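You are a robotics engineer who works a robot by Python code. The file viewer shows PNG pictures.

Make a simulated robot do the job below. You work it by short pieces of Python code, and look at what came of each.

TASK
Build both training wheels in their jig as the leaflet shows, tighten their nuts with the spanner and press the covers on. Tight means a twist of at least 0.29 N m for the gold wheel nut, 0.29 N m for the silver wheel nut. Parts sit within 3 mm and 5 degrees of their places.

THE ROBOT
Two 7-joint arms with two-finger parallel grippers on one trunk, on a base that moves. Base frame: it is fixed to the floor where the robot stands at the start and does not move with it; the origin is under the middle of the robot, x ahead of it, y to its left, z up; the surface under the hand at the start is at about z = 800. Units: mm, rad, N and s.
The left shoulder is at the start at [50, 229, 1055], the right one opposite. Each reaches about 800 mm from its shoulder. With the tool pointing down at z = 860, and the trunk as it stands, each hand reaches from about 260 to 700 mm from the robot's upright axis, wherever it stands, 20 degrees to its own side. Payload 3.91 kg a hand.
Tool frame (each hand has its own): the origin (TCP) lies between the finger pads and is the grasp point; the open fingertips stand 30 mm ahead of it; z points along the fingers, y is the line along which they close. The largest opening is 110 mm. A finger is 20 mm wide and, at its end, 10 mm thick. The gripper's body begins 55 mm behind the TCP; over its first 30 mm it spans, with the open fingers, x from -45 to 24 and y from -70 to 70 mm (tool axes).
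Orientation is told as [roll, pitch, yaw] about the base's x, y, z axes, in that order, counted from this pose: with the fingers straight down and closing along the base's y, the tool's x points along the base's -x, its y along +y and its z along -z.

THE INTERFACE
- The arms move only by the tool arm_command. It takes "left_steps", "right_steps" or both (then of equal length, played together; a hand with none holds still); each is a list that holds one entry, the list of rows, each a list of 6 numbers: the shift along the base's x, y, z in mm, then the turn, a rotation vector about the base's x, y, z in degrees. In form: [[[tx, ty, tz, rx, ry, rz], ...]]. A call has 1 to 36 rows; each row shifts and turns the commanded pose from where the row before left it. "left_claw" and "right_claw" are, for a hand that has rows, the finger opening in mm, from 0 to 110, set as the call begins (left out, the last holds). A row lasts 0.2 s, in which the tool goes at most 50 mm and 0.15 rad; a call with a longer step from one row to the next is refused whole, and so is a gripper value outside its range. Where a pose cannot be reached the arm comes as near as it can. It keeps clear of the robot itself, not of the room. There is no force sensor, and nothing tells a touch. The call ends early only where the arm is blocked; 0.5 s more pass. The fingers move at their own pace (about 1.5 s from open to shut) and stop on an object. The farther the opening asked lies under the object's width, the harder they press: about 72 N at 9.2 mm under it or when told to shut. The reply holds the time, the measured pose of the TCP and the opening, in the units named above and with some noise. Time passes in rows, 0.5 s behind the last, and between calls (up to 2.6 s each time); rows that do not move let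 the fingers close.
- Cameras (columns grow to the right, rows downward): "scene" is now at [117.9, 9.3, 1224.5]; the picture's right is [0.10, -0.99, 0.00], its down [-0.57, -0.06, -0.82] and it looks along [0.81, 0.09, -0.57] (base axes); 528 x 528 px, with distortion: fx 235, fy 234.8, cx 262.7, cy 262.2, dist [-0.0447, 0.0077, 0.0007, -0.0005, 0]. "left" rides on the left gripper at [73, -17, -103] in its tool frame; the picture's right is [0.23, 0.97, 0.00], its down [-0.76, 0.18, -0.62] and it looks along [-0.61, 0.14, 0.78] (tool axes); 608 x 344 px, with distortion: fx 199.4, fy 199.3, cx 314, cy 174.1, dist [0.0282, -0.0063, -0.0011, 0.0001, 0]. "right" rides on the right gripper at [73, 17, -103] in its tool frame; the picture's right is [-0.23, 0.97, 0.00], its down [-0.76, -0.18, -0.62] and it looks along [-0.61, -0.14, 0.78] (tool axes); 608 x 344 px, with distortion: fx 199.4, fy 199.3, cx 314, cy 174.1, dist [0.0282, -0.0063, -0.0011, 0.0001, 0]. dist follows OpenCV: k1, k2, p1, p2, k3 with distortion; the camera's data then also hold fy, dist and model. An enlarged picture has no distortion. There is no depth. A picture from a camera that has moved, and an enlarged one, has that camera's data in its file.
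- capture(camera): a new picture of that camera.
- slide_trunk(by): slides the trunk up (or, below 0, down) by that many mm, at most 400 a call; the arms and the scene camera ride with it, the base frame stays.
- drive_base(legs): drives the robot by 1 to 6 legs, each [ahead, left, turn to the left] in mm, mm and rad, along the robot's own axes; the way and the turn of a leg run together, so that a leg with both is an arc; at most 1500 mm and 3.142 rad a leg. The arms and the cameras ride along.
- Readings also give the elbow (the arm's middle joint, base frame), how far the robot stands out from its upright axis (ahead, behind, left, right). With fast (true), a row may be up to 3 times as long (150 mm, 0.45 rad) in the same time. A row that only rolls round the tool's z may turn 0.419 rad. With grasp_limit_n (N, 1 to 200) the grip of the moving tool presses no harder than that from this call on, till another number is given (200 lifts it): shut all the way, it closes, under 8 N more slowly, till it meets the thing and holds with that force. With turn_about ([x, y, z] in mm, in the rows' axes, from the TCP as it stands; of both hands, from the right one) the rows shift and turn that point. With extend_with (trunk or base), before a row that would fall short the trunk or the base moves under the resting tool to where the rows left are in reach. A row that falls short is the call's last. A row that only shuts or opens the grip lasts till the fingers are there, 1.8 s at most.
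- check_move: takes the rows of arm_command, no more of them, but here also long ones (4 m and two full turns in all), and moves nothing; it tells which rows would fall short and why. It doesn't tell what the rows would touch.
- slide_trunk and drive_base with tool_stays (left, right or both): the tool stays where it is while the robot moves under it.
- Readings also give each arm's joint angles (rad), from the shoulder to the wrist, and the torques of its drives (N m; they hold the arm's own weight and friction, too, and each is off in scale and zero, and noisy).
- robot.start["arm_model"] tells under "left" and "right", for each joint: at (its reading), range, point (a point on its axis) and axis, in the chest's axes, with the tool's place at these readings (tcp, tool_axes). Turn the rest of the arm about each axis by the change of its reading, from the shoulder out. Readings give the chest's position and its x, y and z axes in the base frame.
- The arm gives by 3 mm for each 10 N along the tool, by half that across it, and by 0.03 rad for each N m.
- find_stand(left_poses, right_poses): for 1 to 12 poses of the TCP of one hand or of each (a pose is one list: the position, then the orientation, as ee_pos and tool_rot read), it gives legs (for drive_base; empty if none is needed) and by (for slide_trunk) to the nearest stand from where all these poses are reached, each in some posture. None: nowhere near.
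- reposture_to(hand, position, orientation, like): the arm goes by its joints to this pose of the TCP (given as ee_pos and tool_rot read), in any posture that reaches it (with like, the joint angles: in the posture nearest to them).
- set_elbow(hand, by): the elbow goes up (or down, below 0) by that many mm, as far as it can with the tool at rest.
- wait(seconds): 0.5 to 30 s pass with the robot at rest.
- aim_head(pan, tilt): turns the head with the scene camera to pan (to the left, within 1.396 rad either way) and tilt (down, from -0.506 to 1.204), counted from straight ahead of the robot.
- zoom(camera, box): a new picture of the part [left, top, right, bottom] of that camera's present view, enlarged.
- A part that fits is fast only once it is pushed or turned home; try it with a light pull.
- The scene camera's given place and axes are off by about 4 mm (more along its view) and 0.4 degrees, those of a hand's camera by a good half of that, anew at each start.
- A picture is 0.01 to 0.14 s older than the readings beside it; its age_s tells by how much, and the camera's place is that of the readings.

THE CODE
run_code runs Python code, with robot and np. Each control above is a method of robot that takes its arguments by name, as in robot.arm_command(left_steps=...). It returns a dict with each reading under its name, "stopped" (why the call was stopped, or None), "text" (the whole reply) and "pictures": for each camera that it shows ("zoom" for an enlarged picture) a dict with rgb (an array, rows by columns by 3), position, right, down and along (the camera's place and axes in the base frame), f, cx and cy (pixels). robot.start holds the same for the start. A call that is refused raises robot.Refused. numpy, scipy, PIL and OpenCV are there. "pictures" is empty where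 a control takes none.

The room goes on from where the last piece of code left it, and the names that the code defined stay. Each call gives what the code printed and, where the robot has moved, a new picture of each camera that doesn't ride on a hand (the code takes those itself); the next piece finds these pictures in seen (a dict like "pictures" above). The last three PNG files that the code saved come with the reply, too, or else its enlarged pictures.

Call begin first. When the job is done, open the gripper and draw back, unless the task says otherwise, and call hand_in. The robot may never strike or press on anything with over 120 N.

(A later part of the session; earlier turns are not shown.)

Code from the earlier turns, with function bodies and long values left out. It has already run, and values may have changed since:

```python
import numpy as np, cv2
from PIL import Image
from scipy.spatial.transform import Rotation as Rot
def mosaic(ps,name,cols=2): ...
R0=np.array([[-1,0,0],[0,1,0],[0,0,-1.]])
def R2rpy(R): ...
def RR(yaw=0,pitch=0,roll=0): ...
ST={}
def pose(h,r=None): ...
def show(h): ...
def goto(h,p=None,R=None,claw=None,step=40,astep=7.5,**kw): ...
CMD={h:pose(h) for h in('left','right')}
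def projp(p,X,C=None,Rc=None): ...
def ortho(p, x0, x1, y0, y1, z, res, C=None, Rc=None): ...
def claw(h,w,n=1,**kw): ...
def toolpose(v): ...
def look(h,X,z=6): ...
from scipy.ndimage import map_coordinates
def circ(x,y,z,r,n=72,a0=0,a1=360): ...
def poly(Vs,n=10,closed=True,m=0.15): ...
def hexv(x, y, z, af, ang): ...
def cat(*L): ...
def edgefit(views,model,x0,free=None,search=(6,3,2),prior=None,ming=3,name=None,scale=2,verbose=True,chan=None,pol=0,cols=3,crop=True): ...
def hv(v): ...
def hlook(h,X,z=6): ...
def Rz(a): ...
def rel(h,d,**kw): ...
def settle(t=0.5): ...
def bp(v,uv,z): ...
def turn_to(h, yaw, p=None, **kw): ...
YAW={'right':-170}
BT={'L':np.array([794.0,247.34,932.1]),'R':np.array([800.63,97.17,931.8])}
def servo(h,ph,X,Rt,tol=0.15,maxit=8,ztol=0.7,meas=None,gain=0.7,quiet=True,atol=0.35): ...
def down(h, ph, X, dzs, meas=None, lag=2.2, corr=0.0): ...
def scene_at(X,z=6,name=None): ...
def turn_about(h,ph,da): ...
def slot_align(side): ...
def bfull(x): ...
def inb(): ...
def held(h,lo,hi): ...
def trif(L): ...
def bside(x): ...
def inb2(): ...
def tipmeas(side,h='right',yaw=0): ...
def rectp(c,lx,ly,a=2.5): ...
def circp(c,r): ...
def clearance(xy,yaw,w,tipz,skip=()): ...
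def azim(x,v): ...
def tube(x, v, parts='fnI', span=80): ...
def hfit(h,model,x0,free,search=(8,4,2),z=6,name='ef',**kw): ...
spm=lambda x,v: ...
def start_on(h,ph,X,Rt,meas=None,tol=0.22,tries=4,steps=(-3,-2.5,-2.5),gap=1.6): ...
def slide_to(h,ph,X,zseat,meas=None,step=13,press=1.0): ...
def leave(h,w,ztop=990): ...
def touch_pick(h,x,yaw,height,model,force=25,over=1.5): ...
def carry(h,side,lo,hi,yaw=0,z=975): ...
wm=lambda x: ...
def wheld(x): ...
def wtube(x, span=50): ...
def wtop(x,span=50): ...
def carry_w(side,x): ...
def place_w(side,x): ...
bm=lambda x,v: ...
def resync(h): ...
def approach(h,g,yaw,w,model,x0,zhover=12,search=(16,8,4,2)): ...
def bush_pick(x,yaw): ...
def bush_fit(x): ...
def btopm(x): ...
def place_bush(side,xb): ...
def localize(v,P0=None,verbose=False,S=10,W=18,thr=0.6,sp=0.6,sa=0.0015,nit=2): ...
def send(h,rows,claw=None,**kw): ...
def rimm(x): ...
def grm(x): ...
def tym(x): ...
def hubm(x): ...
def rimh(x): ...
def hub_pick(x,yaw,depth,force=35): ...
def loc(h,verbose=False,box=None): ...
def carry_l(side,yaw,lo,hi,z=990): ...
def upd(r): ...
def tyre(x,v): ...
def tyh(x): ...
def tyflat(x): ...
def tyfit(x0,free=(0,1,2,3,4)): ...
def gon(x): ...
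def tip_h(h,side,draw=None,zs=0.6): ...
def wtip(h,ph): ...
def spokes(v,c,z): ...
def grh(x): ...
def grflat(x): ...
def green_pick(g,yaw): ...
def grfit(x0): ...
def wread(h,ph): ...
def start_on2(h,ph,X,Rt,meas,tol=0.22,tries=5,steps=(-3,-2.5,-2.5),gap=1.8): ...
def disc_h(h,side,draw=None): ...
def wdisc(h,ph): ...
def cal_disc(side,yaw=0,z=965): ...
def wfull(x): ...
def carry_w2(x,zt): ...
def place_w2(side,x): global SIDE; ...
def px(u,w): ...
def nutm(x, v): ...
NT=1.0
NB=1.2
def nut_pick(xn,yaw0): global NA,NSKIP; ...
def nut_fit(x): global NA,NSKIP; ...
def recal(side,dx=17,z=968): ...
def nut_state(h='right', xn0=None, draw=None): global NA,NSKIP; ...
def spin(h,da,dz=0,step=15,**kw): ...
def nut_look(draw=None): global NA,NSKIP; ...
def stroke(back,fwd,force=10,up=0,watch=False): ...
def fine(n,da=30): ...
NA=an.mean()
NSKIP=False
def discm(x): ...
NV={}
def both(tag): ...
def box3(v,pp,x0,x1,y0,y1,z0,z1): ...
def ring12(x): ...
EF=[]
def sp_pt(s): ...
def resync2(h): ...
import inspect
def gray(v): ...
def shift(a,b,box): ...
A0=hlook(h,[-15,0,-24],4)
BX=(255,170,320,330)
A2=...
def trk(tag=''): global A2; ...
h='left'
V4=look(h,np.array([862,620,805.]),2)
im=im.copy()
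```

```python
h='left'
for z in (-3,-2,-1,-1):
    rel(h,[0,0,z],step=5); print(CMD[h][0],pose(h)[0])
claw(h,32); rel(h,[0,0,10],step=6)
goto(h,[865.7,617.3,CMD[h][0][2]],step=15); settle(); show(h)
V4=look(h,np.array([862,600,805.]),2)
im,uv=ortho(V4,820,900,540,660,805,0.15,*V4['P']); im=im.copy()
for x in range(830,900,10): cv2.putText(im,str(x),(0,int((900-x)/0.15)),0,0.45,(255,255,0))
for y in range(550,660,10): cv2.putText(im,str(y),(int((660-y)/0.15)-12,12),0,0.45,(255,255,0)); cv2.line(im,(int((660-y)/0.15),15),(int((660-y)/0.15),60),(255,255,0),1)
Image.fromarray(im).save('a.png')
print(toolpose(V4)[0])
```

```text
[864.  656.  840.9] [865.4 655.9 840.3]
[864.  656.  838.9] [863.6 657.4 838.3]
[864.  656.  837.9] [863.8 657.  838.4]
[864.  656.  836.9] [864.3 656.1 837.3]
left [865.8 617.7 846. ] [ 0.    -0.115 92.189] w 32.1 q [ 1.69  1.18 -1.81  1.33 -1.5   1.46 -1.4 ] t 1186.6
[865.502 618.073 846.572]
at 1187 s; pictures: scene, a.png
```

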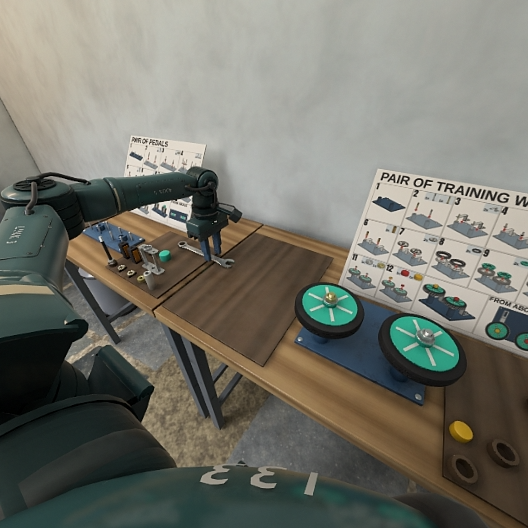

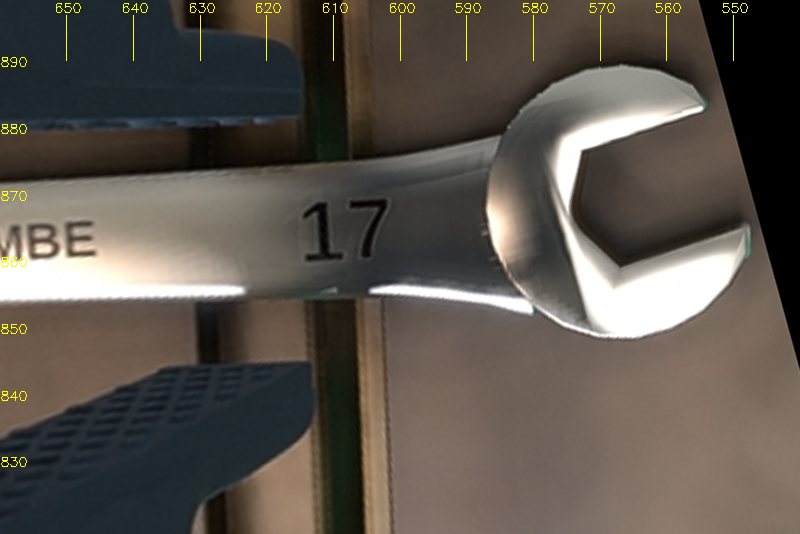

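```python
h='left'
rel(h,[-0.3,-1.4,0])
for z in (-6,-3,-2,-1.5,-1.5,-1,-1):
    rel(h,[0,0,z],step=5); p=pose(h)[0]; print(CMD[h][0],p)
    if p[2]-CMD[h][0][2]>1.6: break
v=scene_at(np.array([865,617,815.]),6,'b')
```

```text
[865.4 615.9 840.9] [865.9 616.4 840.7]
[865.4 615.9 837.9] [864.5 616.  837.6]
[865.4 615.9 835.9] [865.9 617.7 835.8]
[865.4 615.9 834.4] [865.3 616.5 833.3]
[865.4 615.9 832.9] [866.3 615.7 833.6]
[865.4 615.9 831.9] [865.9 617.7 831.6]
[865.4 615.9 830.9] [866.7 616.5 830.7]
at 1191 s; pictures: scene, b.png
```

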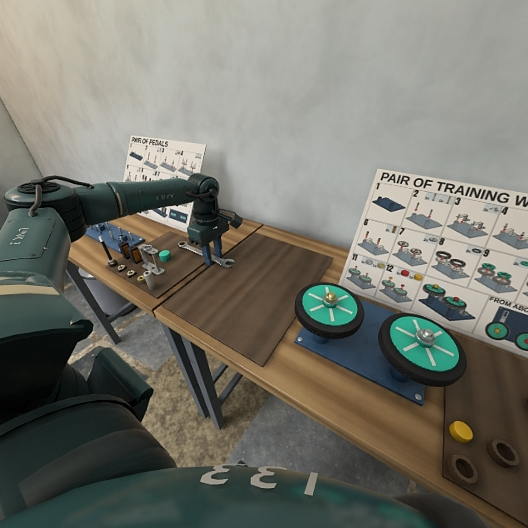

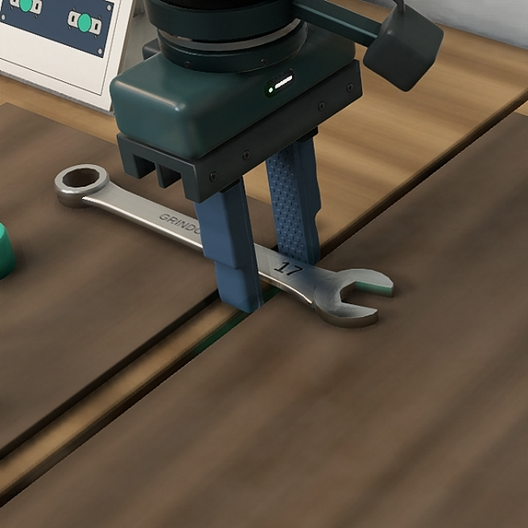

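```python
h='left'
for z in (-1,-1,-1):
    rel(h,[0,0,z],step=5); p=pose(h)[0]; print(CMD[h][0],p)
    if p[2]-CMD[h][0][2]>1.3: break
zt=pose(h)[0][2]
goto(h,[*CMD[h][0][:2],zt+0.2],step=5); print(pose(h)[0])
J0=hlook(h,[-45,0,-18],3)
claw(h,0,grasp_limit_n=60); settle(); print(ST['left_gripper_width'],pose(h)[0])
J1=hlook(h,[-45,0,-18],3)
rel(h,[0,0,11],step=4); settle(1); print(ST['left_gripper_width'],pose(h)[0])
J2=hlook(h,[-45,0,-18],3)
settle(4); J3=hlook(h,[-45,0,-18],3)
mosaic([J0,J1,J2,J3],'a',2)
v=scene_at(np.array([865,630,820.]),6,'b')
```

```text
[865.4 615.9 829.9] [865.6 616.7 830.5]
[865.4 615.9 828.9] [865.6 616.7 830.5]
[865.5 616.7 831.7]
18.3 [865.6 616.7 831.8]
18.3 [866.  617.3 840.5]
at 1200 s; pictures: scene, a.png, b.png
```

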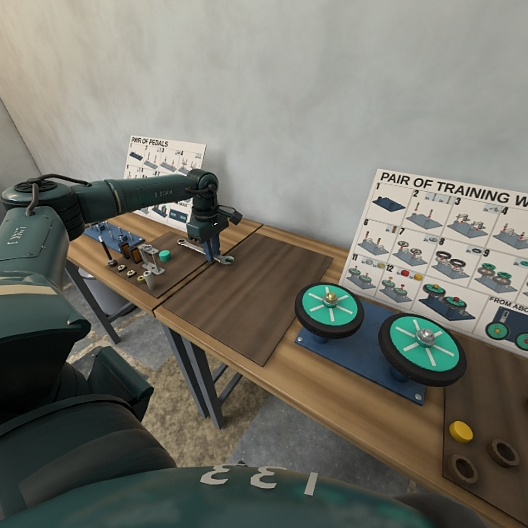

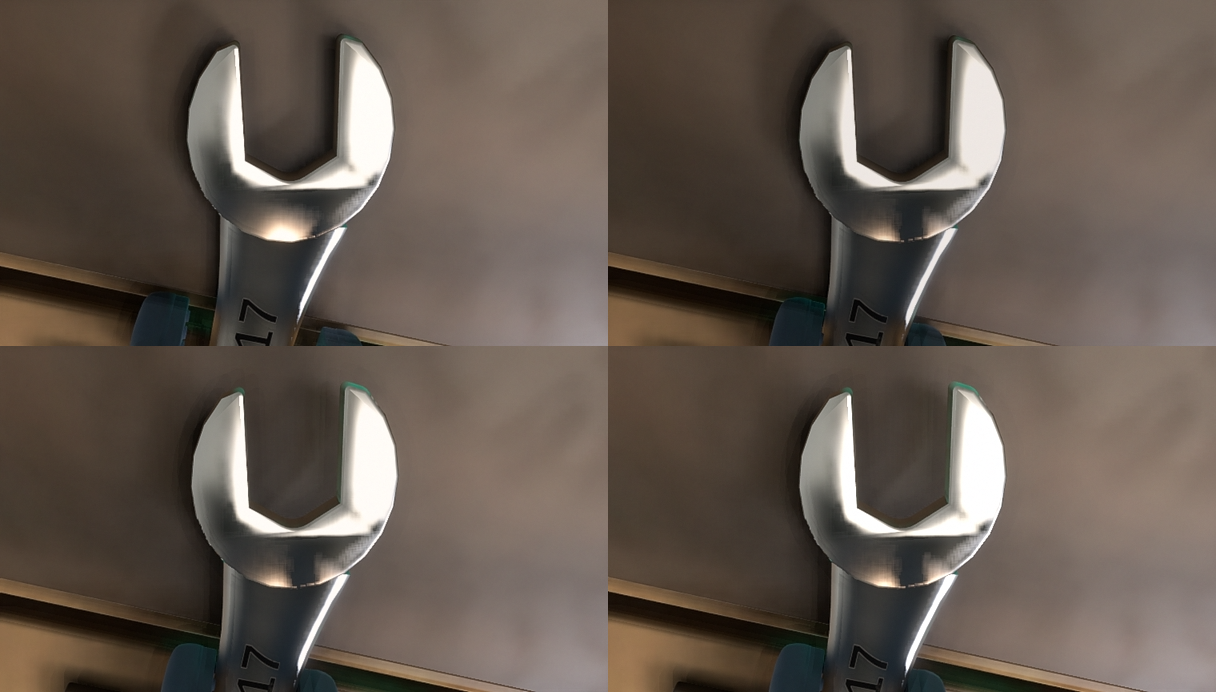

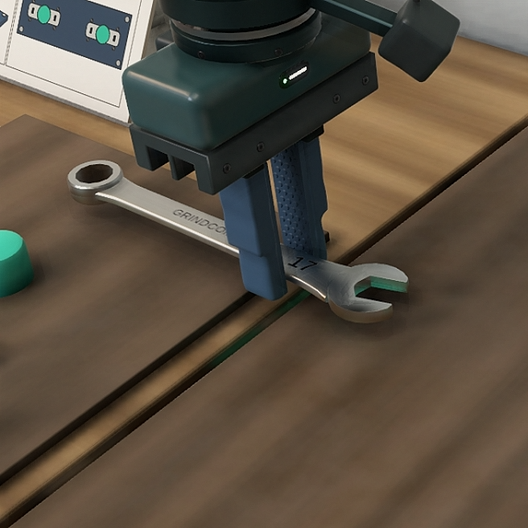

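```python
h='left'
rel(h,[0,0,3],step=4)
goto(h,[850,470,CMD[h][0][2]],step=15); held(h,17,20)
r=upd(robot.aim_head(pan=0.0,tilt=0.75))
J=hlook(h,[-55,0,-22],5)
w=hv(J)
im,uv=ortho(w,-75,-25,-30,25,-22,0.07,*w['P']); im=im.copy()
for x in range(-70,-25,10): cv2.putText(im,str(x),(0,int((-25-x)/0.07)),0,0.45,(255,255,0))
for y in range(-20,25,10): cv2.putText(im,str(y),(int((25-y)/0.07)-12,12),0,0.45,(255,255,0))
Image.fromarray(im).save('a.png')
Image.fromarray(J['rgb']).resize((1216,688),Image.BICUBIC).save('b.png')
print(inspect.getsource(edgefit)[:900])
```

```text
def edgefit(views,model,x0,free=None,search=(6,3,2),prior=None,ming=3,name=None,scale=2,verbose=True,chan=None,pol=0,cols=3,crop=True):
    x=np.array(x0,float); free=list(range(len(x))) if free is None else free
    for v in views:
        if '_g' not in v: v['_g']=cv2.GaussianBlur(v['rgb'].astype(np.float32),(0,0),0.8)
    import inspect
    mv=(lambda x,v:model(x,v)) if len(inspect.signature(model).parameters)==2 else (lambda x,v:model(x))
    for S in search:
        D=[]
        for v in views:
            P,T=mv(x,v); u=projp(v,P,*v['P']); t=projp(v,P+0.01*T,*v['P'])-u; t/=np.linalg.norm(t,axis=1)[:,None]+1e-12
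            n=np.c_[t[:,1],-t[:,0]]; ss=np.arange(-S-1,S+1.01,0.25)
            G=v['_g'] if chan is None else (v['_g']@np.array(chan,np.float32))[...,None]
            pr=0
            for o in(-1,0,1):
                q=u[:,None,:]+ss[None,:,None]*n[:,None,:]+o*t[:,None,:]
at 1204 s; pictures: scene, a.png, b.png
```

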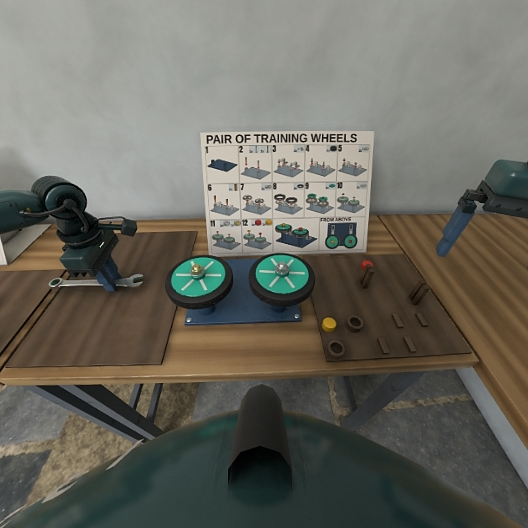

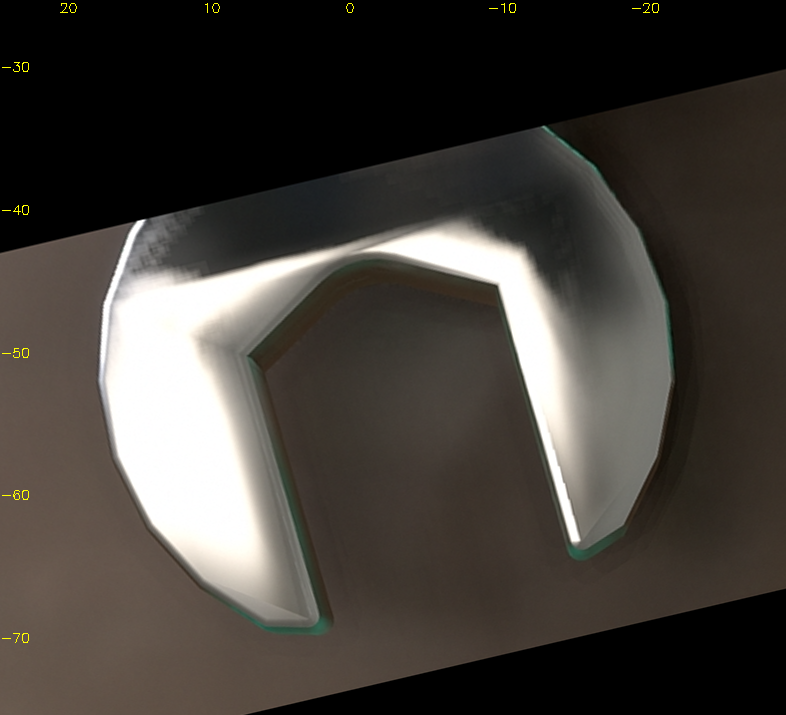

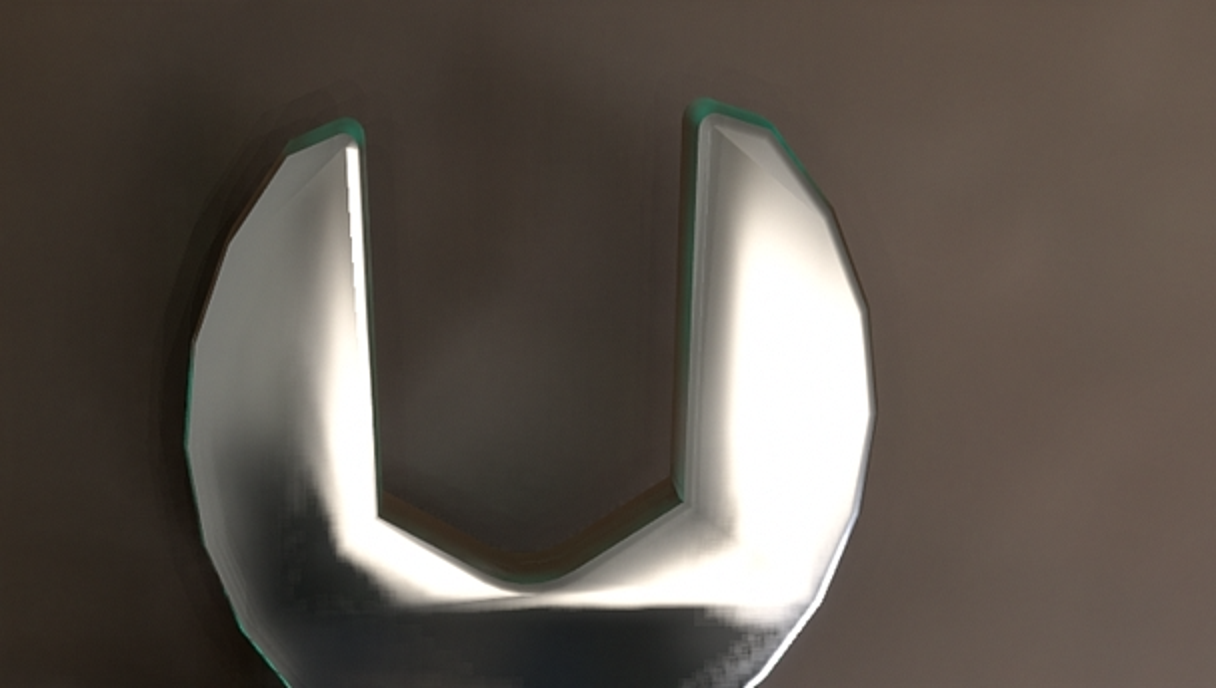

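```python
w=hv(J)
pts=[bp(w,np.array(p)/2,-19.3) for p in [(379,516),(364,135),(683,503),(698,125),(535,583)]]
print(np.round(pts,2))
def jawm(x):
    # x,y seated nut centre, ztop, outward angle, gap
    a=np.radians(x[3]); u=np.array([np.cos(a),np.sin(a),0]); n=np.array([-u[1],u[0],0]); c=np.array(x[:3]); g=x[4]/2; s=g/np.sqrt(3)
    A=c+n*g-u*s; B=c-n*g-u*s; Vv=c-u*2*s
    return cat(poly([A,A+u*17],16,False,0.08),poly([B,B+u*17],16,False,0.08),poly([A,Vv],7,False,0.2),poly([B,Vv],7,False,0.2))
mid=(pts[0]+pts[2])/2; d=(pts[1]-pts[0]+pts[3]-pts[2]); d/=np.linalg.norm(d); 
EF.clear()
JAW=edgefit([w],jawm,[*(mid+5.1*d),np.degrees(np.arctan2(d[1],d[0]))%360,17.8],free=[0,1,3,4],search=(3,2),name='a',crop=False,scale=2)
mosaic([v for s in 'LR' for v in (NV[s] if isinstance(NV[s],list) else [NV[s]])],'b',2)
print(NA,NSKIP,NB,NT)
```

```text
[[-45.75  -9.82 -19.3 ]
 [-63.87 -14.74 -19.3 ]
 [-50.48   7.28 -19.3 ]
 [-68.29   2.27 -19.3 ]
 [-44.23   0.07 -19.3 ]]
fit [-53.04   -2.76  -19.3   195.773  17.905] n 43 med px 0.18 inl 0.98
0 True 1.2 1.0
at 1204 s; pictures: a.png, b.png
```

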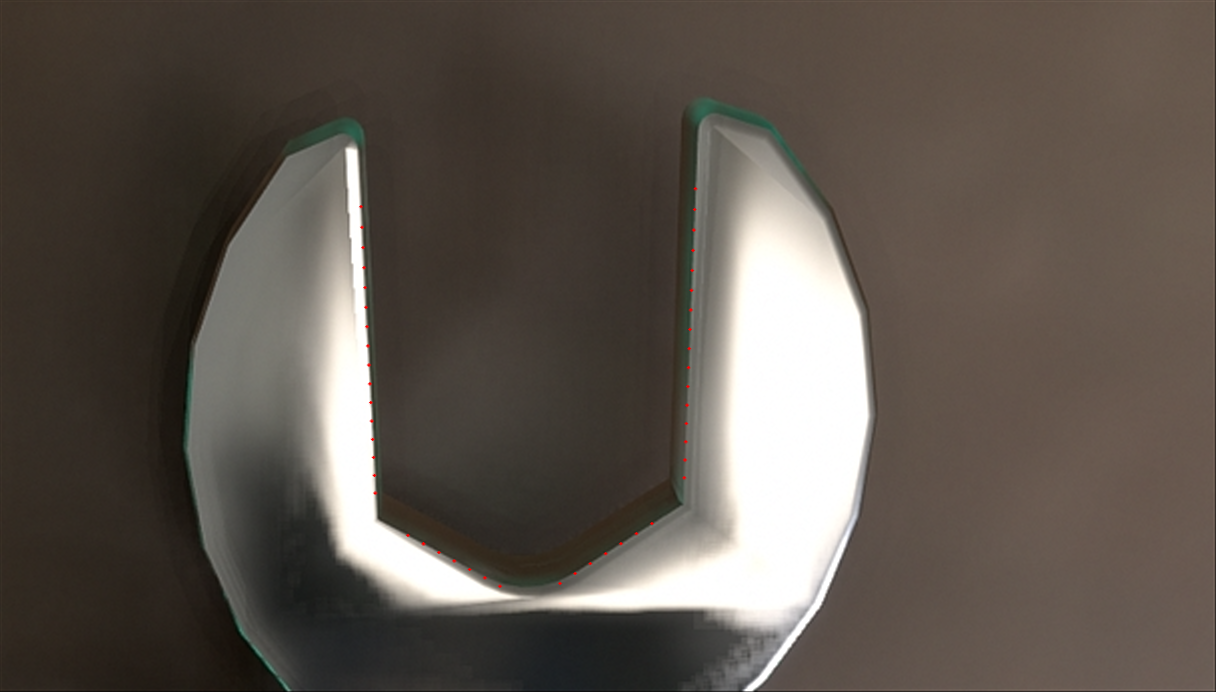

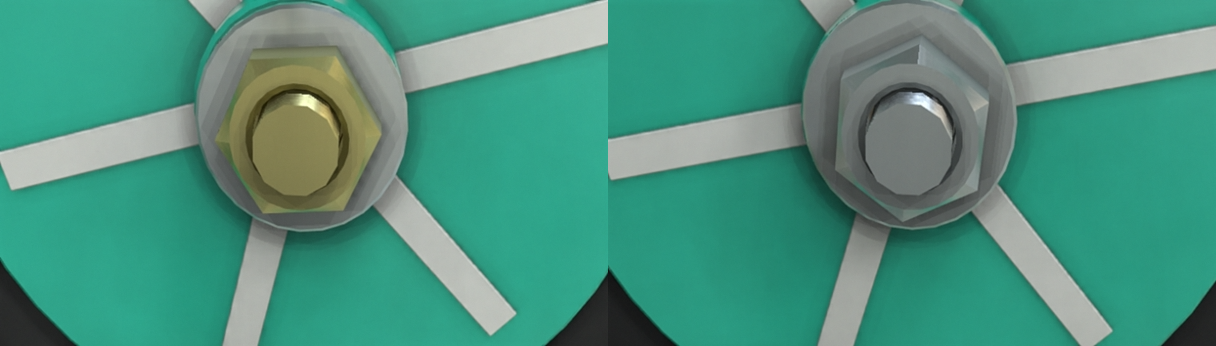

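```python
CN={'L':[(250,49),(343,48),(382,133),(345,210),(263,212),(215,140)],'R':[(310,37),(380,96),(370,187),(297,221),(228,171),(236,72)]}
NANG={}
for s in 'LR':
    v=NV[s][0] if isinstance(NV[s],list) else NV[s]
    P=np.array([bp(v,u,925) for u in CN[s]]); c=P.mean(0); d=P-c
    a=np.degrees(np.angle(np.mean(np.exp(6j*np.arctan2(d[:,1],d[:,0])))))/6
    print(s,c,np.linalg.norm(d,axis=1),a); NANG[s]=a
JC=np.array([JAW[0],JAW[1],-26.5])   # jaw seat, underside
def sp_pose(side,psi,back=0,z=920.8):
    R=RR(psi); u=np.array([np.cos(np.radians(psi+JAW[3])),np.sin(np.radians(psi+JAW[3])),0])
    X=np.array([*BT[side][:2],z])-back*u
    return X-R@R0@JC,R
for s in 'LR':
    print(s,[round((NANG[s]+60*k-JAW[3]),1) for k in range(2,9)])
show('left'); print(ST["left joints allow a turn about the tool's z of"])
```

```text
L [794.401 247.703 925.   ] [10.539 10.61   9.758 10.217 10.241 10.119] 17.98227905836401
R [801.158  96.854 925.   ] [10.196  9.859  9.967 10.274 10.201  9.959] -20.422407732927308
L [np.float64(-57.8), np.float64(2.2), np.float64(62.2), np.float64(122.2), np.float64(182.2), np.float64(242.2), np.float64(302.2)]
R [np.float64(-96.2), np.float64(-36.2), np.float64(23.8), np.float64(83.8), np.float64(143.8), np.float64(203.8), np.float64(263.8)]
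left [850.5 470.2 844.4] [ 0.    -0.115 92.189] w 18.3 q [ 1.66  1.08 -1.78  1.7  -1.55  1.44 -0.92] t 1203.9
[2.094, -3.84]
at 1204 s; pictures: none, as the robot has not moved
```

```python
h='left'
SIDE='L'; AZ=13
PSI=182.2
resync(h)
turn_to(h,PSI,[790,440,848]); held(h,17,20)
goto(h,[770,400,848],RR(PSI),step=15)
goto(h,[750,385,972],step=15); held(h,17,20)
p,R=sp_pose('L',PSI,4,942)
goto(h,[p[0],p[1],972],R,step=15); held(h,17,20)
resync(h); goto(h,p,R,step=8); settle(); show(h)
N0=hlook(h,[-57,-3,-35],4); Image.fromarray(N0['rgb']).resize((1216,688),Image.BICUBIC).save('b.png')
```

```text
resync [ 0.5  0.2 -0.3] [ 0.12 -0.2   0.19]
  resync [ 1.529 -0.803  0.6  ] [-0.05 -0.06  0.3 ]
left [737.8 242.6 969.4] [   0.057    0.057 -177.502] w 18.3 q [ 1.83  0.67 -1.5   2.09 -1.28  1.67  1.48] t 1214.7
at 1215 s; pictures: scene, b.png
```

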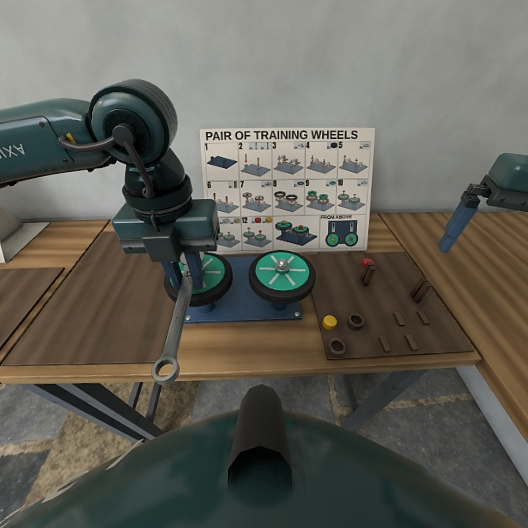

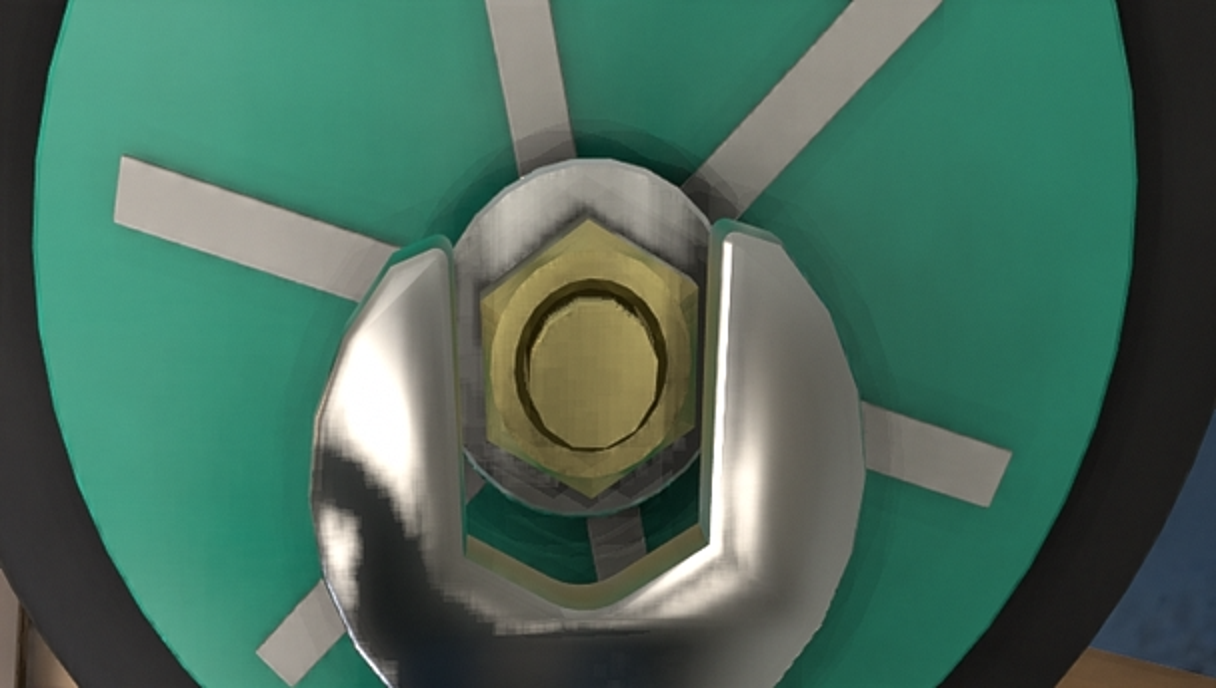

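```python
h='left'
def nuth(x,v):
    # x,y,ztop,ang,af,rhole ; hand frame
    C=v['P'][0]; L=[]; Bv=hexv(x[0],x[1],x[2]-7.0,x[4],x[3]); Tv=hexv(x[0],x[1],x[2]-0.8,x[4],x[3])
    for k in range(6):
        th=np.radians(x[3]+30+60*k); n=np.array([np.cos(th),np.sin(th),0]); W=Bv if n@(C-[x[0],x[1],0])>8.5 else Tv
        L.append(poly([W[k],W[(k+1)%6]],10,False,0.15))
    L.append(circ(x[0],x[1],x[2],x[5],30))
    return cat(*L)
def nut_h(h,side,draw=None,free=[0,1,3],ang=None,v=None):
    if v is None:
        p,R=pose(h); x0=R0@R.T@(BT[side]-[0,0,4]-p); v=hlook(h,x0+[5,0,0],4)
    p,R=toolpose(v); x0=R0@R.T@(BT[side]-[0,0,4]-p); yaw=np.degrees(R2rpy(R))[2]
    a=(NANG[side]-yaw) if ang is None else ang
    x=edgefit([hv(v)],nuth,[*x0,a,17,RH],free=free,search=(9,5,3,2),name=draw,verbose=bool(draw))
    return x,x0,v
RH=5.9
EF.clear()
print(nut_h(h,'L','a',free=[0,1,3,5],v=N0)[:2])
print(nut_h(h,'L','a',free=[0,1,2,3,5],v=N0)[:2])
print(edgefit([hv(N0)],jawm,JAW,free=[0,1,3,4],search=(3,2),name='a'))
t=tip_h(h,'L','a'); print(t[0],t[3])
AM=robot.start['arm_model']['left']; print(AM); print(ST['chest position'],ST['chest axes'])
```

```text
fit [-56.514  -2.245 -41.093 196.788  17.      6.065] n 83 med px 0.34 inl 0.77
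(array([-56.514,  -2.245, -41.093, 196.788,  17.   ,   6.065]), array([-57.343,  -2.388, -41.093]))
fit [-56.624  -2.328 -40.259 196.334  17.      6.026] n 82 med px 0.24 inl 0.78
(array([-56.624,  -2.328, -40.259, 196.334,  17.   ,   6.026]), array([-57.343,  -2.388, -41.093]))
fit [-53.051  -2.745 -19.3   195.676  17.995] n 46 med px 0.23 inl 0.96
[-53.051  -2.745 -19.3   195.676  17.995]
fit [-56.95   -2.495 -33.45  176.295   5.03 ] n 56 med px 0.34 inl 0.82
[-56.95   -2.495 -33.45 ] [-57.344  -2.384 -37.093]
{'at': [1.8949, 0.75102, -1.33308, 1.90293, -1.1781, 1.91131, -1.89124], 'range': [[-1.15192, 2.96706], [-0.40143, 2.56563], [-2.56563, 2.56563], [0.03491, 2.51327], [-2.86234, 2.86234], [-2.00713, 2.00713], [-3.00197, 3.00197]], 'point': [[50.0, 164.6, 0.0], [50.0, 229.0, 0.0], [114.4, 292.5, 21.7], [275.9, 426.3, 80.9], [321.2, 348.7, 120.2], [381.8, 166.3, 188.5], [381.9, 166.3, 133.5]], 'axis': [[0.0, -1.0, 0.0], [-0.3185, 0.0, 0.9479], [-0.693, -0.6823, -0.2328], [0.4618, -0.1721, -0.8701], [-0.2974, 0.8941, -0.3347], [0.9487, 0.3161, 0.0013], [-0.0015, 0.0004, 1.0]], 'slides': [False, False, False, False, False, False, False], 'tcp': [382.1, 166.3, -1.5], 'tool_axes': [[-1.0, -0.0011, -0.0015], [-0.0011, 1.0, -0.0004], [0.0015, -0.0004, -1.0]]}
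[383.1, 129.3, 1057.1] [[1.0, 0.0009, -0.0001], [-0.0009, 1.0, 0.0], [0.0001, 0.0, 1.0]]
at 1215 s; pictures: a.png
```

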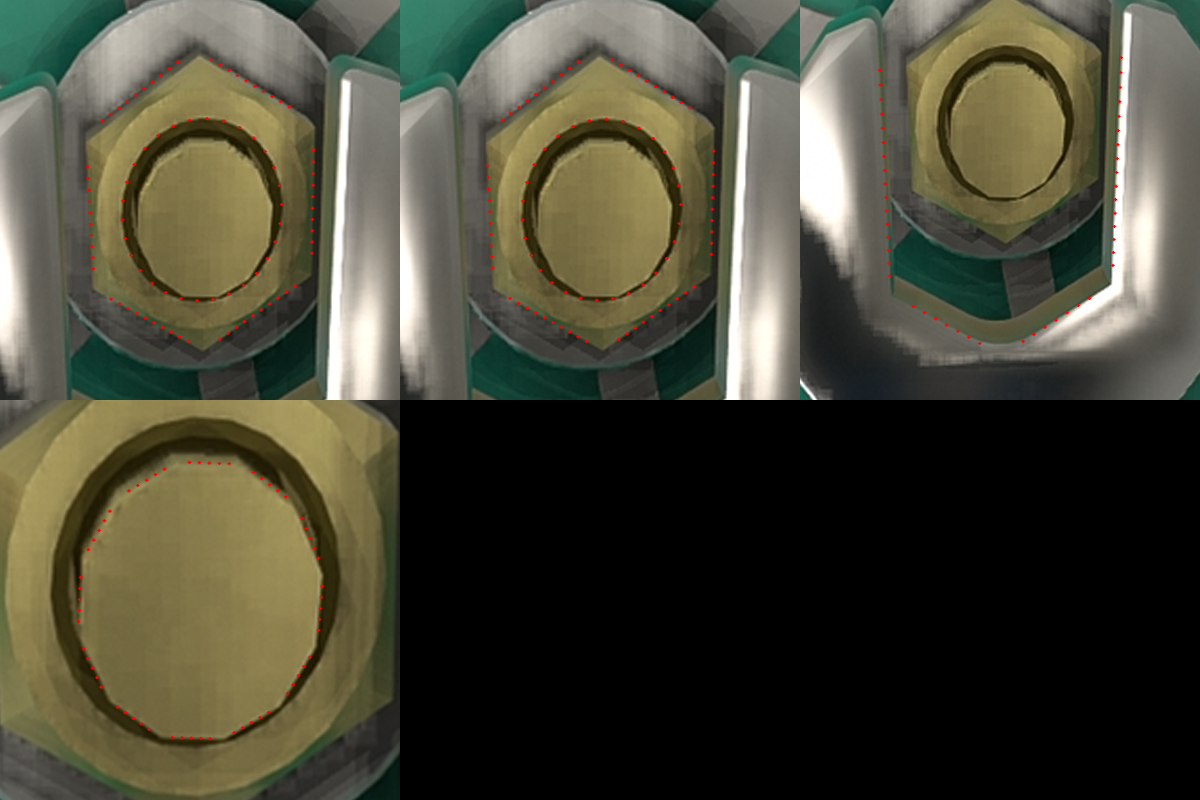

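```python
h='left'
def fk(q):
    Rm=np.eye(3); t=np.zeros(3); A=[];P=[]
    for i in range(7):
        a=Rm@np.array(AM['axis'][i]); p=Rm@np.array(AM['point'][i])+t; A.append(a);P.append(p)
        Q=Rot.from_rotvec(a*(q[i]-AM['at'][i])).as_matrix(); Rm=Q@Rm; t=Q@(t-p)+p
    return np.array(A),np.array(P),Rm@np.array(AM['tcp'])+t
def arc(h,da,step=2.5,d=(0,0,0)):
    c,Rc=CMD[h]; w=Rc@R0@JC; n=int(np.ceil(abs(da)/step)); rows=[]
    for i in range(n):
        w2=Rz(da/n)@w; rows.append(list(map(float,np.r_[w-w2+np.array(d)/n,0,0,da/n]))); w=w2
    r=send(h,rows); YAW[h]+=da; return r
def rec(h,n=3):
    T=[ST[h+'_joint torques']]
    for i in range(n-1): settle(); T.append(ST[h+'_joint torques'])
    p,R=pose(h); c,Rc=CMD[h]
    return dict(psi=YAW[h],q=np.array(ST[h+'_joint angles']),tau=np.mean(T,0),dp=R0@Rc.T@(p-c),dr=R0@Rc.T@Rot.from_matrix(R@Rc.T).as_rotvec(degrees=True),w=ST[h+'_gripper_width'])
p,R=sp_pose('L',PSI,0,941); goto(h,p,R,step=8); YAW[h]=PSI
DRY=[]
for i in range(20):
    arc(h,-10); r=rec(h,2); x,x0,v=nut_h(h,'L'); r['nut']=x; r['x0']=x0; DRY.append(r)
    print(round(r['psi'],1),r['tau'].round(2),r['dp'].round(1),r['dr'].round(2),(x[:2]-JC[:2]).round(1),(x[:2]-x0[:2]).round(1),round(x[3]+r['psi']-360,1)); held(h,17,20)
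print(r['q'])
```

```text
172.2 [16.27 -0.5   5.38 -1.09  0.1  -0.01 -0.13] [0.1 0.2 0.7] [-0.29 -0.12  0.6 ] [0.  1.3] [0.8 0.3] -341.7
162.2 [16.23 -0.28  5.32 -1.03  0.09 -0.02 -0.13] [ 1.9  1.  -0.2] [-0.23 -0.17  0.23] [-2.3  0.1] [-0.3  0.2] -327.7
152.2 [15.91 -0.55  5.32 -1.32  0.11  0.03 -0.12] [ 0.6 -0.3  0. ] [-0.23  0.23  0.32] [0.  1.3] [1.  0.2] -341.5
142.2 [16.67 -0.52  5.44 -0.96  0.16  0.06 -0.16] [ 1.1 -0.5 -1.2] [ 0.   -0.    0.29] [-0.6  1.4] [0.8 0.4] -341.2
132.2 [15.94 -0.98  5.5  -0.88  0.08  0.   -0.15] [ 0.9 -1.  -1.4] [-0.29 -0.06  0.27] [-0.6  0.8] [ 0.6 -0.1] -341.9
122.2 [15.94 -0.09  5.4  -0.66  0.01 -0.02 -0.14] [ 0.8  0.6 -0. ] [-0.46 -0.23  0.47] [-1.6  1.3] [-0.1  0.9] -341.9
112.2 [16.34 -0.08  5.56 -0.42  0.04 -0.06 -0.18] [ 1.2  0.3 -1. ] [-0.4  -0.    0.27] [-0.9  0.8] [0.7 0.7] -341.6
102.2 [16.98 -0.7   5.48 -0.29  0.13  0.05 -0.09] [0.6 1.1 0.8] [ 0.   -0.34  0.3 ] [-1.3  0.3] [0.  1.6] -341.5
92.2 [16.85 -0.5   5.7  -0.16  0.02  0.02 -0.11] [ 0.3  1.8 -0.6] [-0.23  0.06  0.5 ] [-0.9  0.1] [0.3 1.6] -341.6
82.2 [17.5   0.04  6.03 -0.72  0.11 -0.   -0.17] [0.9 1.3 0.1] [-0.11 -0.17  0.25] [-1.5 -0. ] [-0.4  0.6] -341.6
72.2 [17.42 -0.09  5.71 -0.5   0.03 -0.05 -0.16] [ 0.4  0.8 -0.3] [-0.46 -0.12  0.39] [-1.2  0.3] [-0.5  0.7] -341.8
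62.2 [18.12 -0.55  5.76 -0.16  0.02  0.05 -0.15] [ 0.8  1.5 -0.7] [-0.11 -0.17  0.25] [-1.7 -0.1] [-0.9  0.9] -341.5
52.2 [18.23 -0.16  5.96 -0.3   0.   -0.04 -0.15] [1.4 0.9 0.3] [-0.63 -0.06  0.4 ] [-1.1 -0.3] [-0.8  0.2] -341.8
42.2 [18.62 -0.28  6.1  -0.05  0.02 -0.   -0.15] [-0.7  1.5 -0.2] [-0.17 -0.17  0.37] [-1.3 -0.5] [-1.2  0.6] -343.9
32.2 [18.82  0.04  5.87 -0.07 -0.04 -0.08 -0.13] [ 0.4  0.9 -0.1] [-0.4  -0.12  0.23] [-1.5 -0.6] [-1.1 -0. ] -341.5
22.2 [18.96  0.08  6.28 -0.16  0.01 -0.06 -0.12] [-1.3  1.1  0.1] [-0.52 -0.12  0.2 ] [-0.2 -0.7] [-1.   0.1] -341.6
12.2 [20.23 -0.28  6.02  0.1   0.09  0.   -0.11] [-0.5  0.9 -0.2] [-0.11  0.06  0.35] [-0.5 -0.6] [-1.1  0.2] -341.5
2.2 [19.68  0.05  5.98  0.12  0.07 -0.03 -0.16] [ 0.2  1.2 -0.1] [-0.11 -0.23  0.38] [-0.4 -0.7] [-1.2  0.5] -341.6
-7.8 [19.6   0.32  6.1   0.28  0.   -0.05 -0.15] [ 0.5  0.9 -0.6] [-0.17 -0.17  0.41] [-0.8 -1.3] [-1.1 -0.3] -341.5
-17.8 [20.8  -0.58  6.29  0.19  0.11 -0.02 -0.12] [ 0.2 -0.1 -0.3] [-0.11 -0.    0.44] [-0.7 -0.3] [-0.7 -1.1] -341.8
[ 1.686  0.513 -1.398  1.651 -1.449  1.789 -2.286]
at 1249 s; pictures: scene, 2447_zoom.png, 2450_zoom.png, 2453_zoom.png
```

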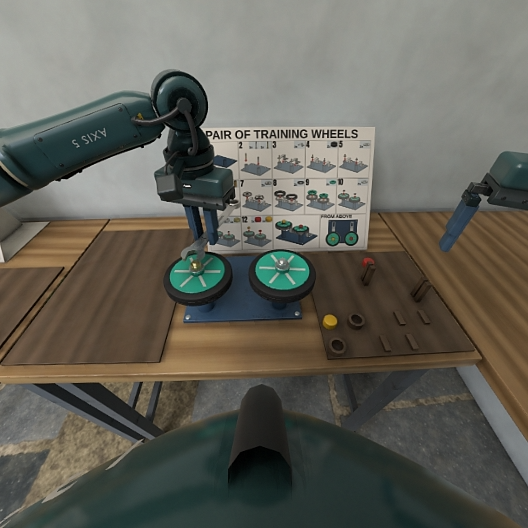

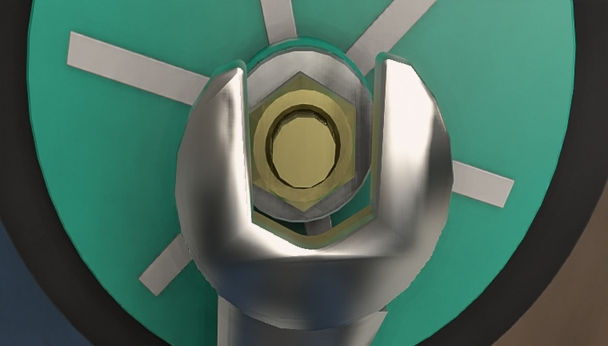

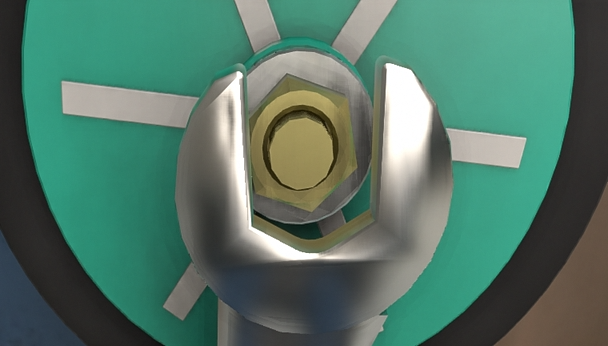

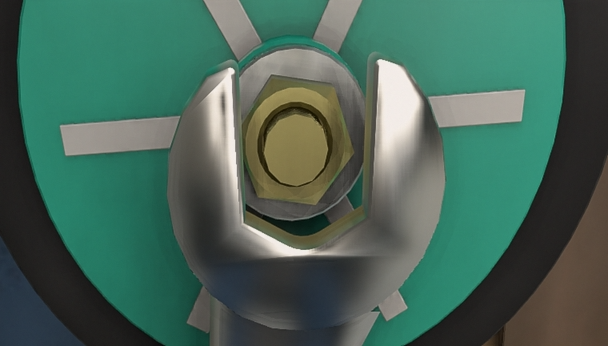

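```python
h='left'
arc(h,200,step=7); held(h,17,20)
TB=np.array([0.06,-0.01,-0.14])
def wrench(r,tb=None):
    # force and twist that the hand puts on the nut (hand axes), from the wrist drives
    A,P,t=fk(r['q']); Rw=RR(r['psi'])@R0; X=t+Rw@(JC+[0,0,4]); M=[]
    for i in (4,5,6):
        lv=np.cross(A[i],(X-P[i])/1000); M.append([lv@Rw[:,0],lv@Rw[:,1],A[i][2]])
    return np.linalg.solve(np.array(M),r['tau'][4:]-(TB if tb is None else tb))
print(np.array([wrench(r) for r in DRY]).round(2).T)
def jerr(h,side,draw=None):
    x,x0,v=nut_h(h,side,draw); a=np.radians(JAW[3]); u=np.array([np.cos(a),np.sin(a)]); n=np.array([-u[1],u[0]]); d=x[:2]-JC[:2]
    return np.array([d@u,d@n,(x[3]-JAW[3]+30)%60-30,x0[2]-8-JC[2]]),v   # back, side, angle, washer top below the jaw
def jmove(h,du,dn,dz=0,**kw):
    a=np.radians(YAW[h]+JAW[3]); u=np.array([np.cos(a),np.sin(a),0]); n=np.array([-u[1],u[0],0]); return rel(h,du*u+dn*n+[0,0,dz],**kw)
RH=6.03
e,v=jerr(h,'L'); print(e)
arc(h,e[2]); jmove(h,e[0]-21,e[1],step=8); EF.clear(); e,v=jerr(h,'L','a'); print(e)
jmove(h,0,0,e[3]+7,step=5); e,v=jerr(h,'L','a'); print(e)
Image.fromarray(v['rgb']).resize((1216,688),Image.BICUBIC).save('b.png')
```

```text
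[[ 0.19  0.12  0.31  0.57  0.12 -0.14 -0.22  0.23  0.19 -0.09 -0.03  0.35  0.2   0.18  0.41  0.24 -0.18  0.01  0.35 -0.13]
 [ 0.06  0.09  0.01  0.13  0.07 -0.23 -0.1   0.42 -0.12  0.19 -0.25  0.09 -0.28 -0.03 -0.37 -0.22  0.   -0.1   0.   -0.21]
 [ 0.01  0.01  0.01 -0.01 -0.   -0.01 -0.04  0.07  0.03 -0.02 -0.03 -0.01 -0.03 -0.01 -0.01  0.    0.04 -0.03 -0.01  0.01]]
[ -1.005  -2.01    0.379 -20.889]
fit [-74.452  -8.635 -39.032 195.298  17.      6.03 ] n 62 med px 0.69 inl 0.65
[ 22.203  -0.167  -0.475 -20.532]
fit [-73.103  -8.57  -25.998 196.555  17.      6.03 ] n 89 med px 0.34 inl 0.99
[20.887  0.138  0.783 -7.498]
at 1258 s; pictures: scene, a.png, b.png
```

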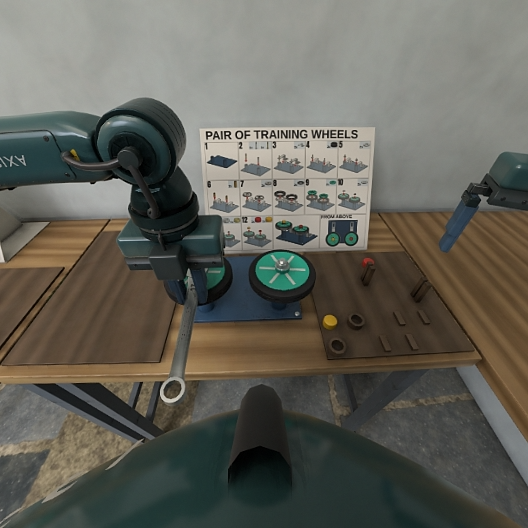

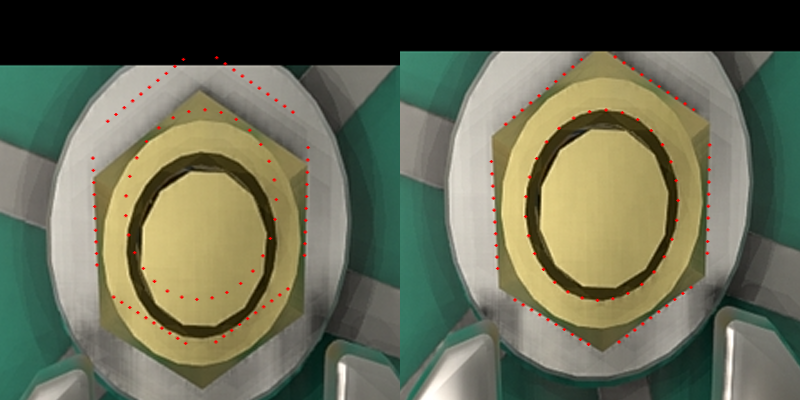

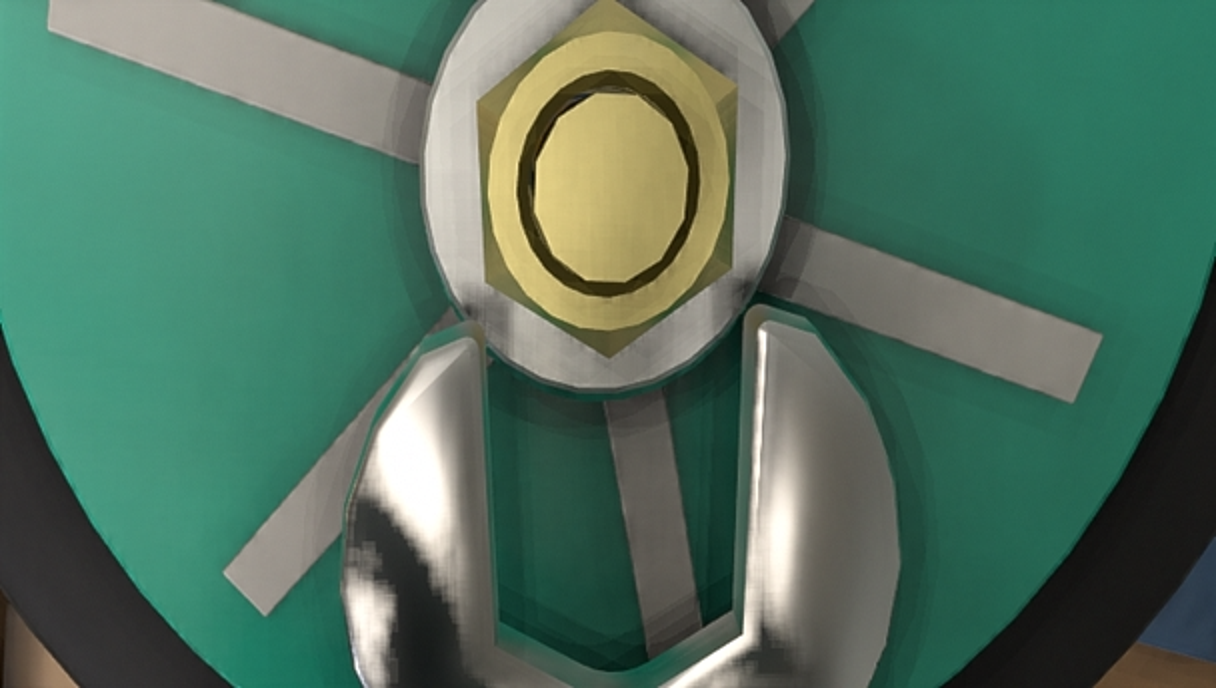

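```python
h='left'
NOFF={'L':np.zeros(2),'R':np.zeros(2)}
def nut_h(h,side,draw=None,free=[0,1,3],ang=None,v=None):
    if v is None:
        p,R=pose(h); x0=R0@R.T@(BT[side]-[0,0,4]-p); v=hlook(h,x0+[5,0,0],4)
    p,R=toolpose(v); x0=R0@R.T@(BT[side]-[0,0,4]-p); yaw=np.degrees(R2rpy(R))[2]
    a=(NANG[side]-yaw) if ang is None else ang
    w=hv(v); best=None
    # the dark ring of the nut's hole first: a coarse search for a dark circle
    g=cv2.GaussianBlur(v['rgb'].astype(np.float32).sum(2),(0,0),1.0); t=np.linspace(0,2*np.pi,48,endpoint=False); cs=np.c_[np.cos(t),np.sin(t),0*t]
    for dx in np.arange(-3,3.1,0.3):
        for dy in np.arange(-3,3.1,0.3):
            c=x0+[dx,dy,0]; s=[]
            for r in (5.55,6.7):
                u=projp(w,c+r*cs,*w['P']); s.append(map_coordinates(g,[u[:,1],u[:,0]],order=1,mode='nearest'))
            sc=np.mean(np.tanh((s[1]-s[0])/80))
            if best is None or sc>best[0]: best=(sc,c)
    x=edgefit([w],nuth,[*best[1],a,17,RH],free=free,search=(6,3,2),name=draw,verbose=bool(draw))
    return x,x0,v
def wr(h,n=2):
    r=rec(h,n); return wrench(r)
e,v=jerr(h,'L'); print(e,wr(h))
jmove(h,e[0]-19,e[1],3.5,step=5); 
e,v=jerr(h,'L'); print(e,wr(h))
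```

```text
[20.887  0.138  0.809 -7.498] [ 0.03  -0.046  0.052]
[ 19.563   0.196  -0.058 -10.937] [ 0.332 -0.154 -0.029]
at 1259 s; pictures: scene, 2463_zoom.png, 2466_zoom.png
```

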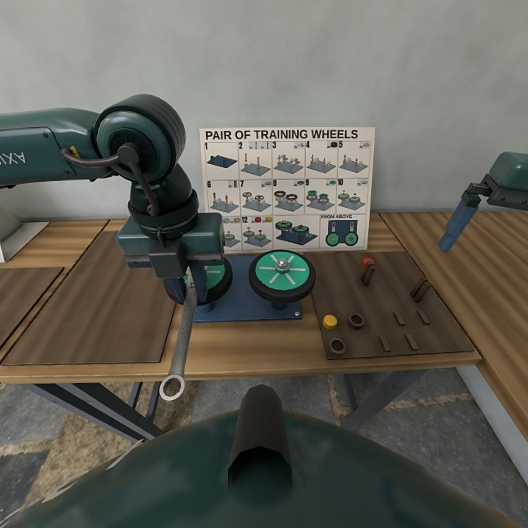

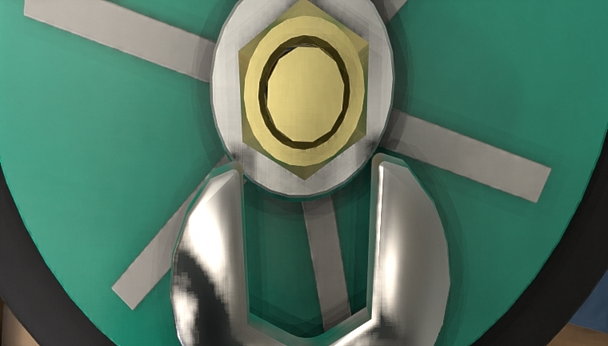

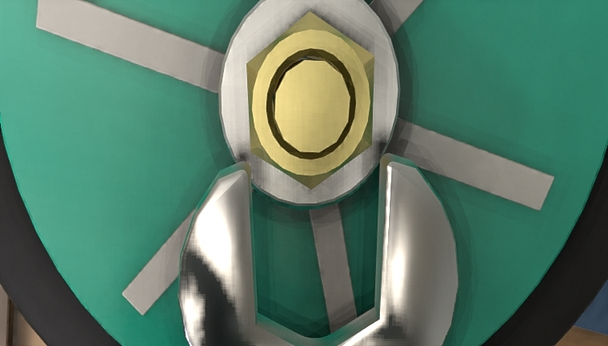

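```python
h='left'
jmove(h,0,0,e[3]+3,step=5); e,v=jerr(h,'L'); print(e,wr(h))
jmove(h,0,0,e[3]+1.4,step=5); e,v=jerr(h,'L'); print(e,wr(h))
def slide_in(h,side,backs):
    global e,v
    for b in backs:
        jmove(h,e[0]-b,0.7*e[1] if abs(e[1])>0.25 else 0,0.6*(e[3]+1.4) if abs(e[3]+1.4)>0.6 else 0,step=3); e,v=jerr(h,side); f=wr(h); print(b,e,f)
        if np.linalg.norm(f[:2])>5: print('force'); return False
    return True
slide_in(h,'L',[16.5,14.5,12])
Image.fromarray(v['rgb']).resize((1216,688),Image.BICUBIC).save('b.png')
```

```text
[19.849  0.378  0.279 -3.332] [-0.007  0.211 -0.004]
[19.436 -0.166  0.101 -1.283] [-0.011 -0.329  0.033]
16.5 [16.599 -0.177  0.063 -1.8  ] [-0.059 -0.213  0.049]
14.5 [14.95  -0.005 -0.276 -0.934] [ 0.263 -0.6   -0.042]
12 [11.722 -0.143  0.2   -1.105] [ 0.302 -0.737 -0.035]
at 1265 s; pictures: scene, b.png
```

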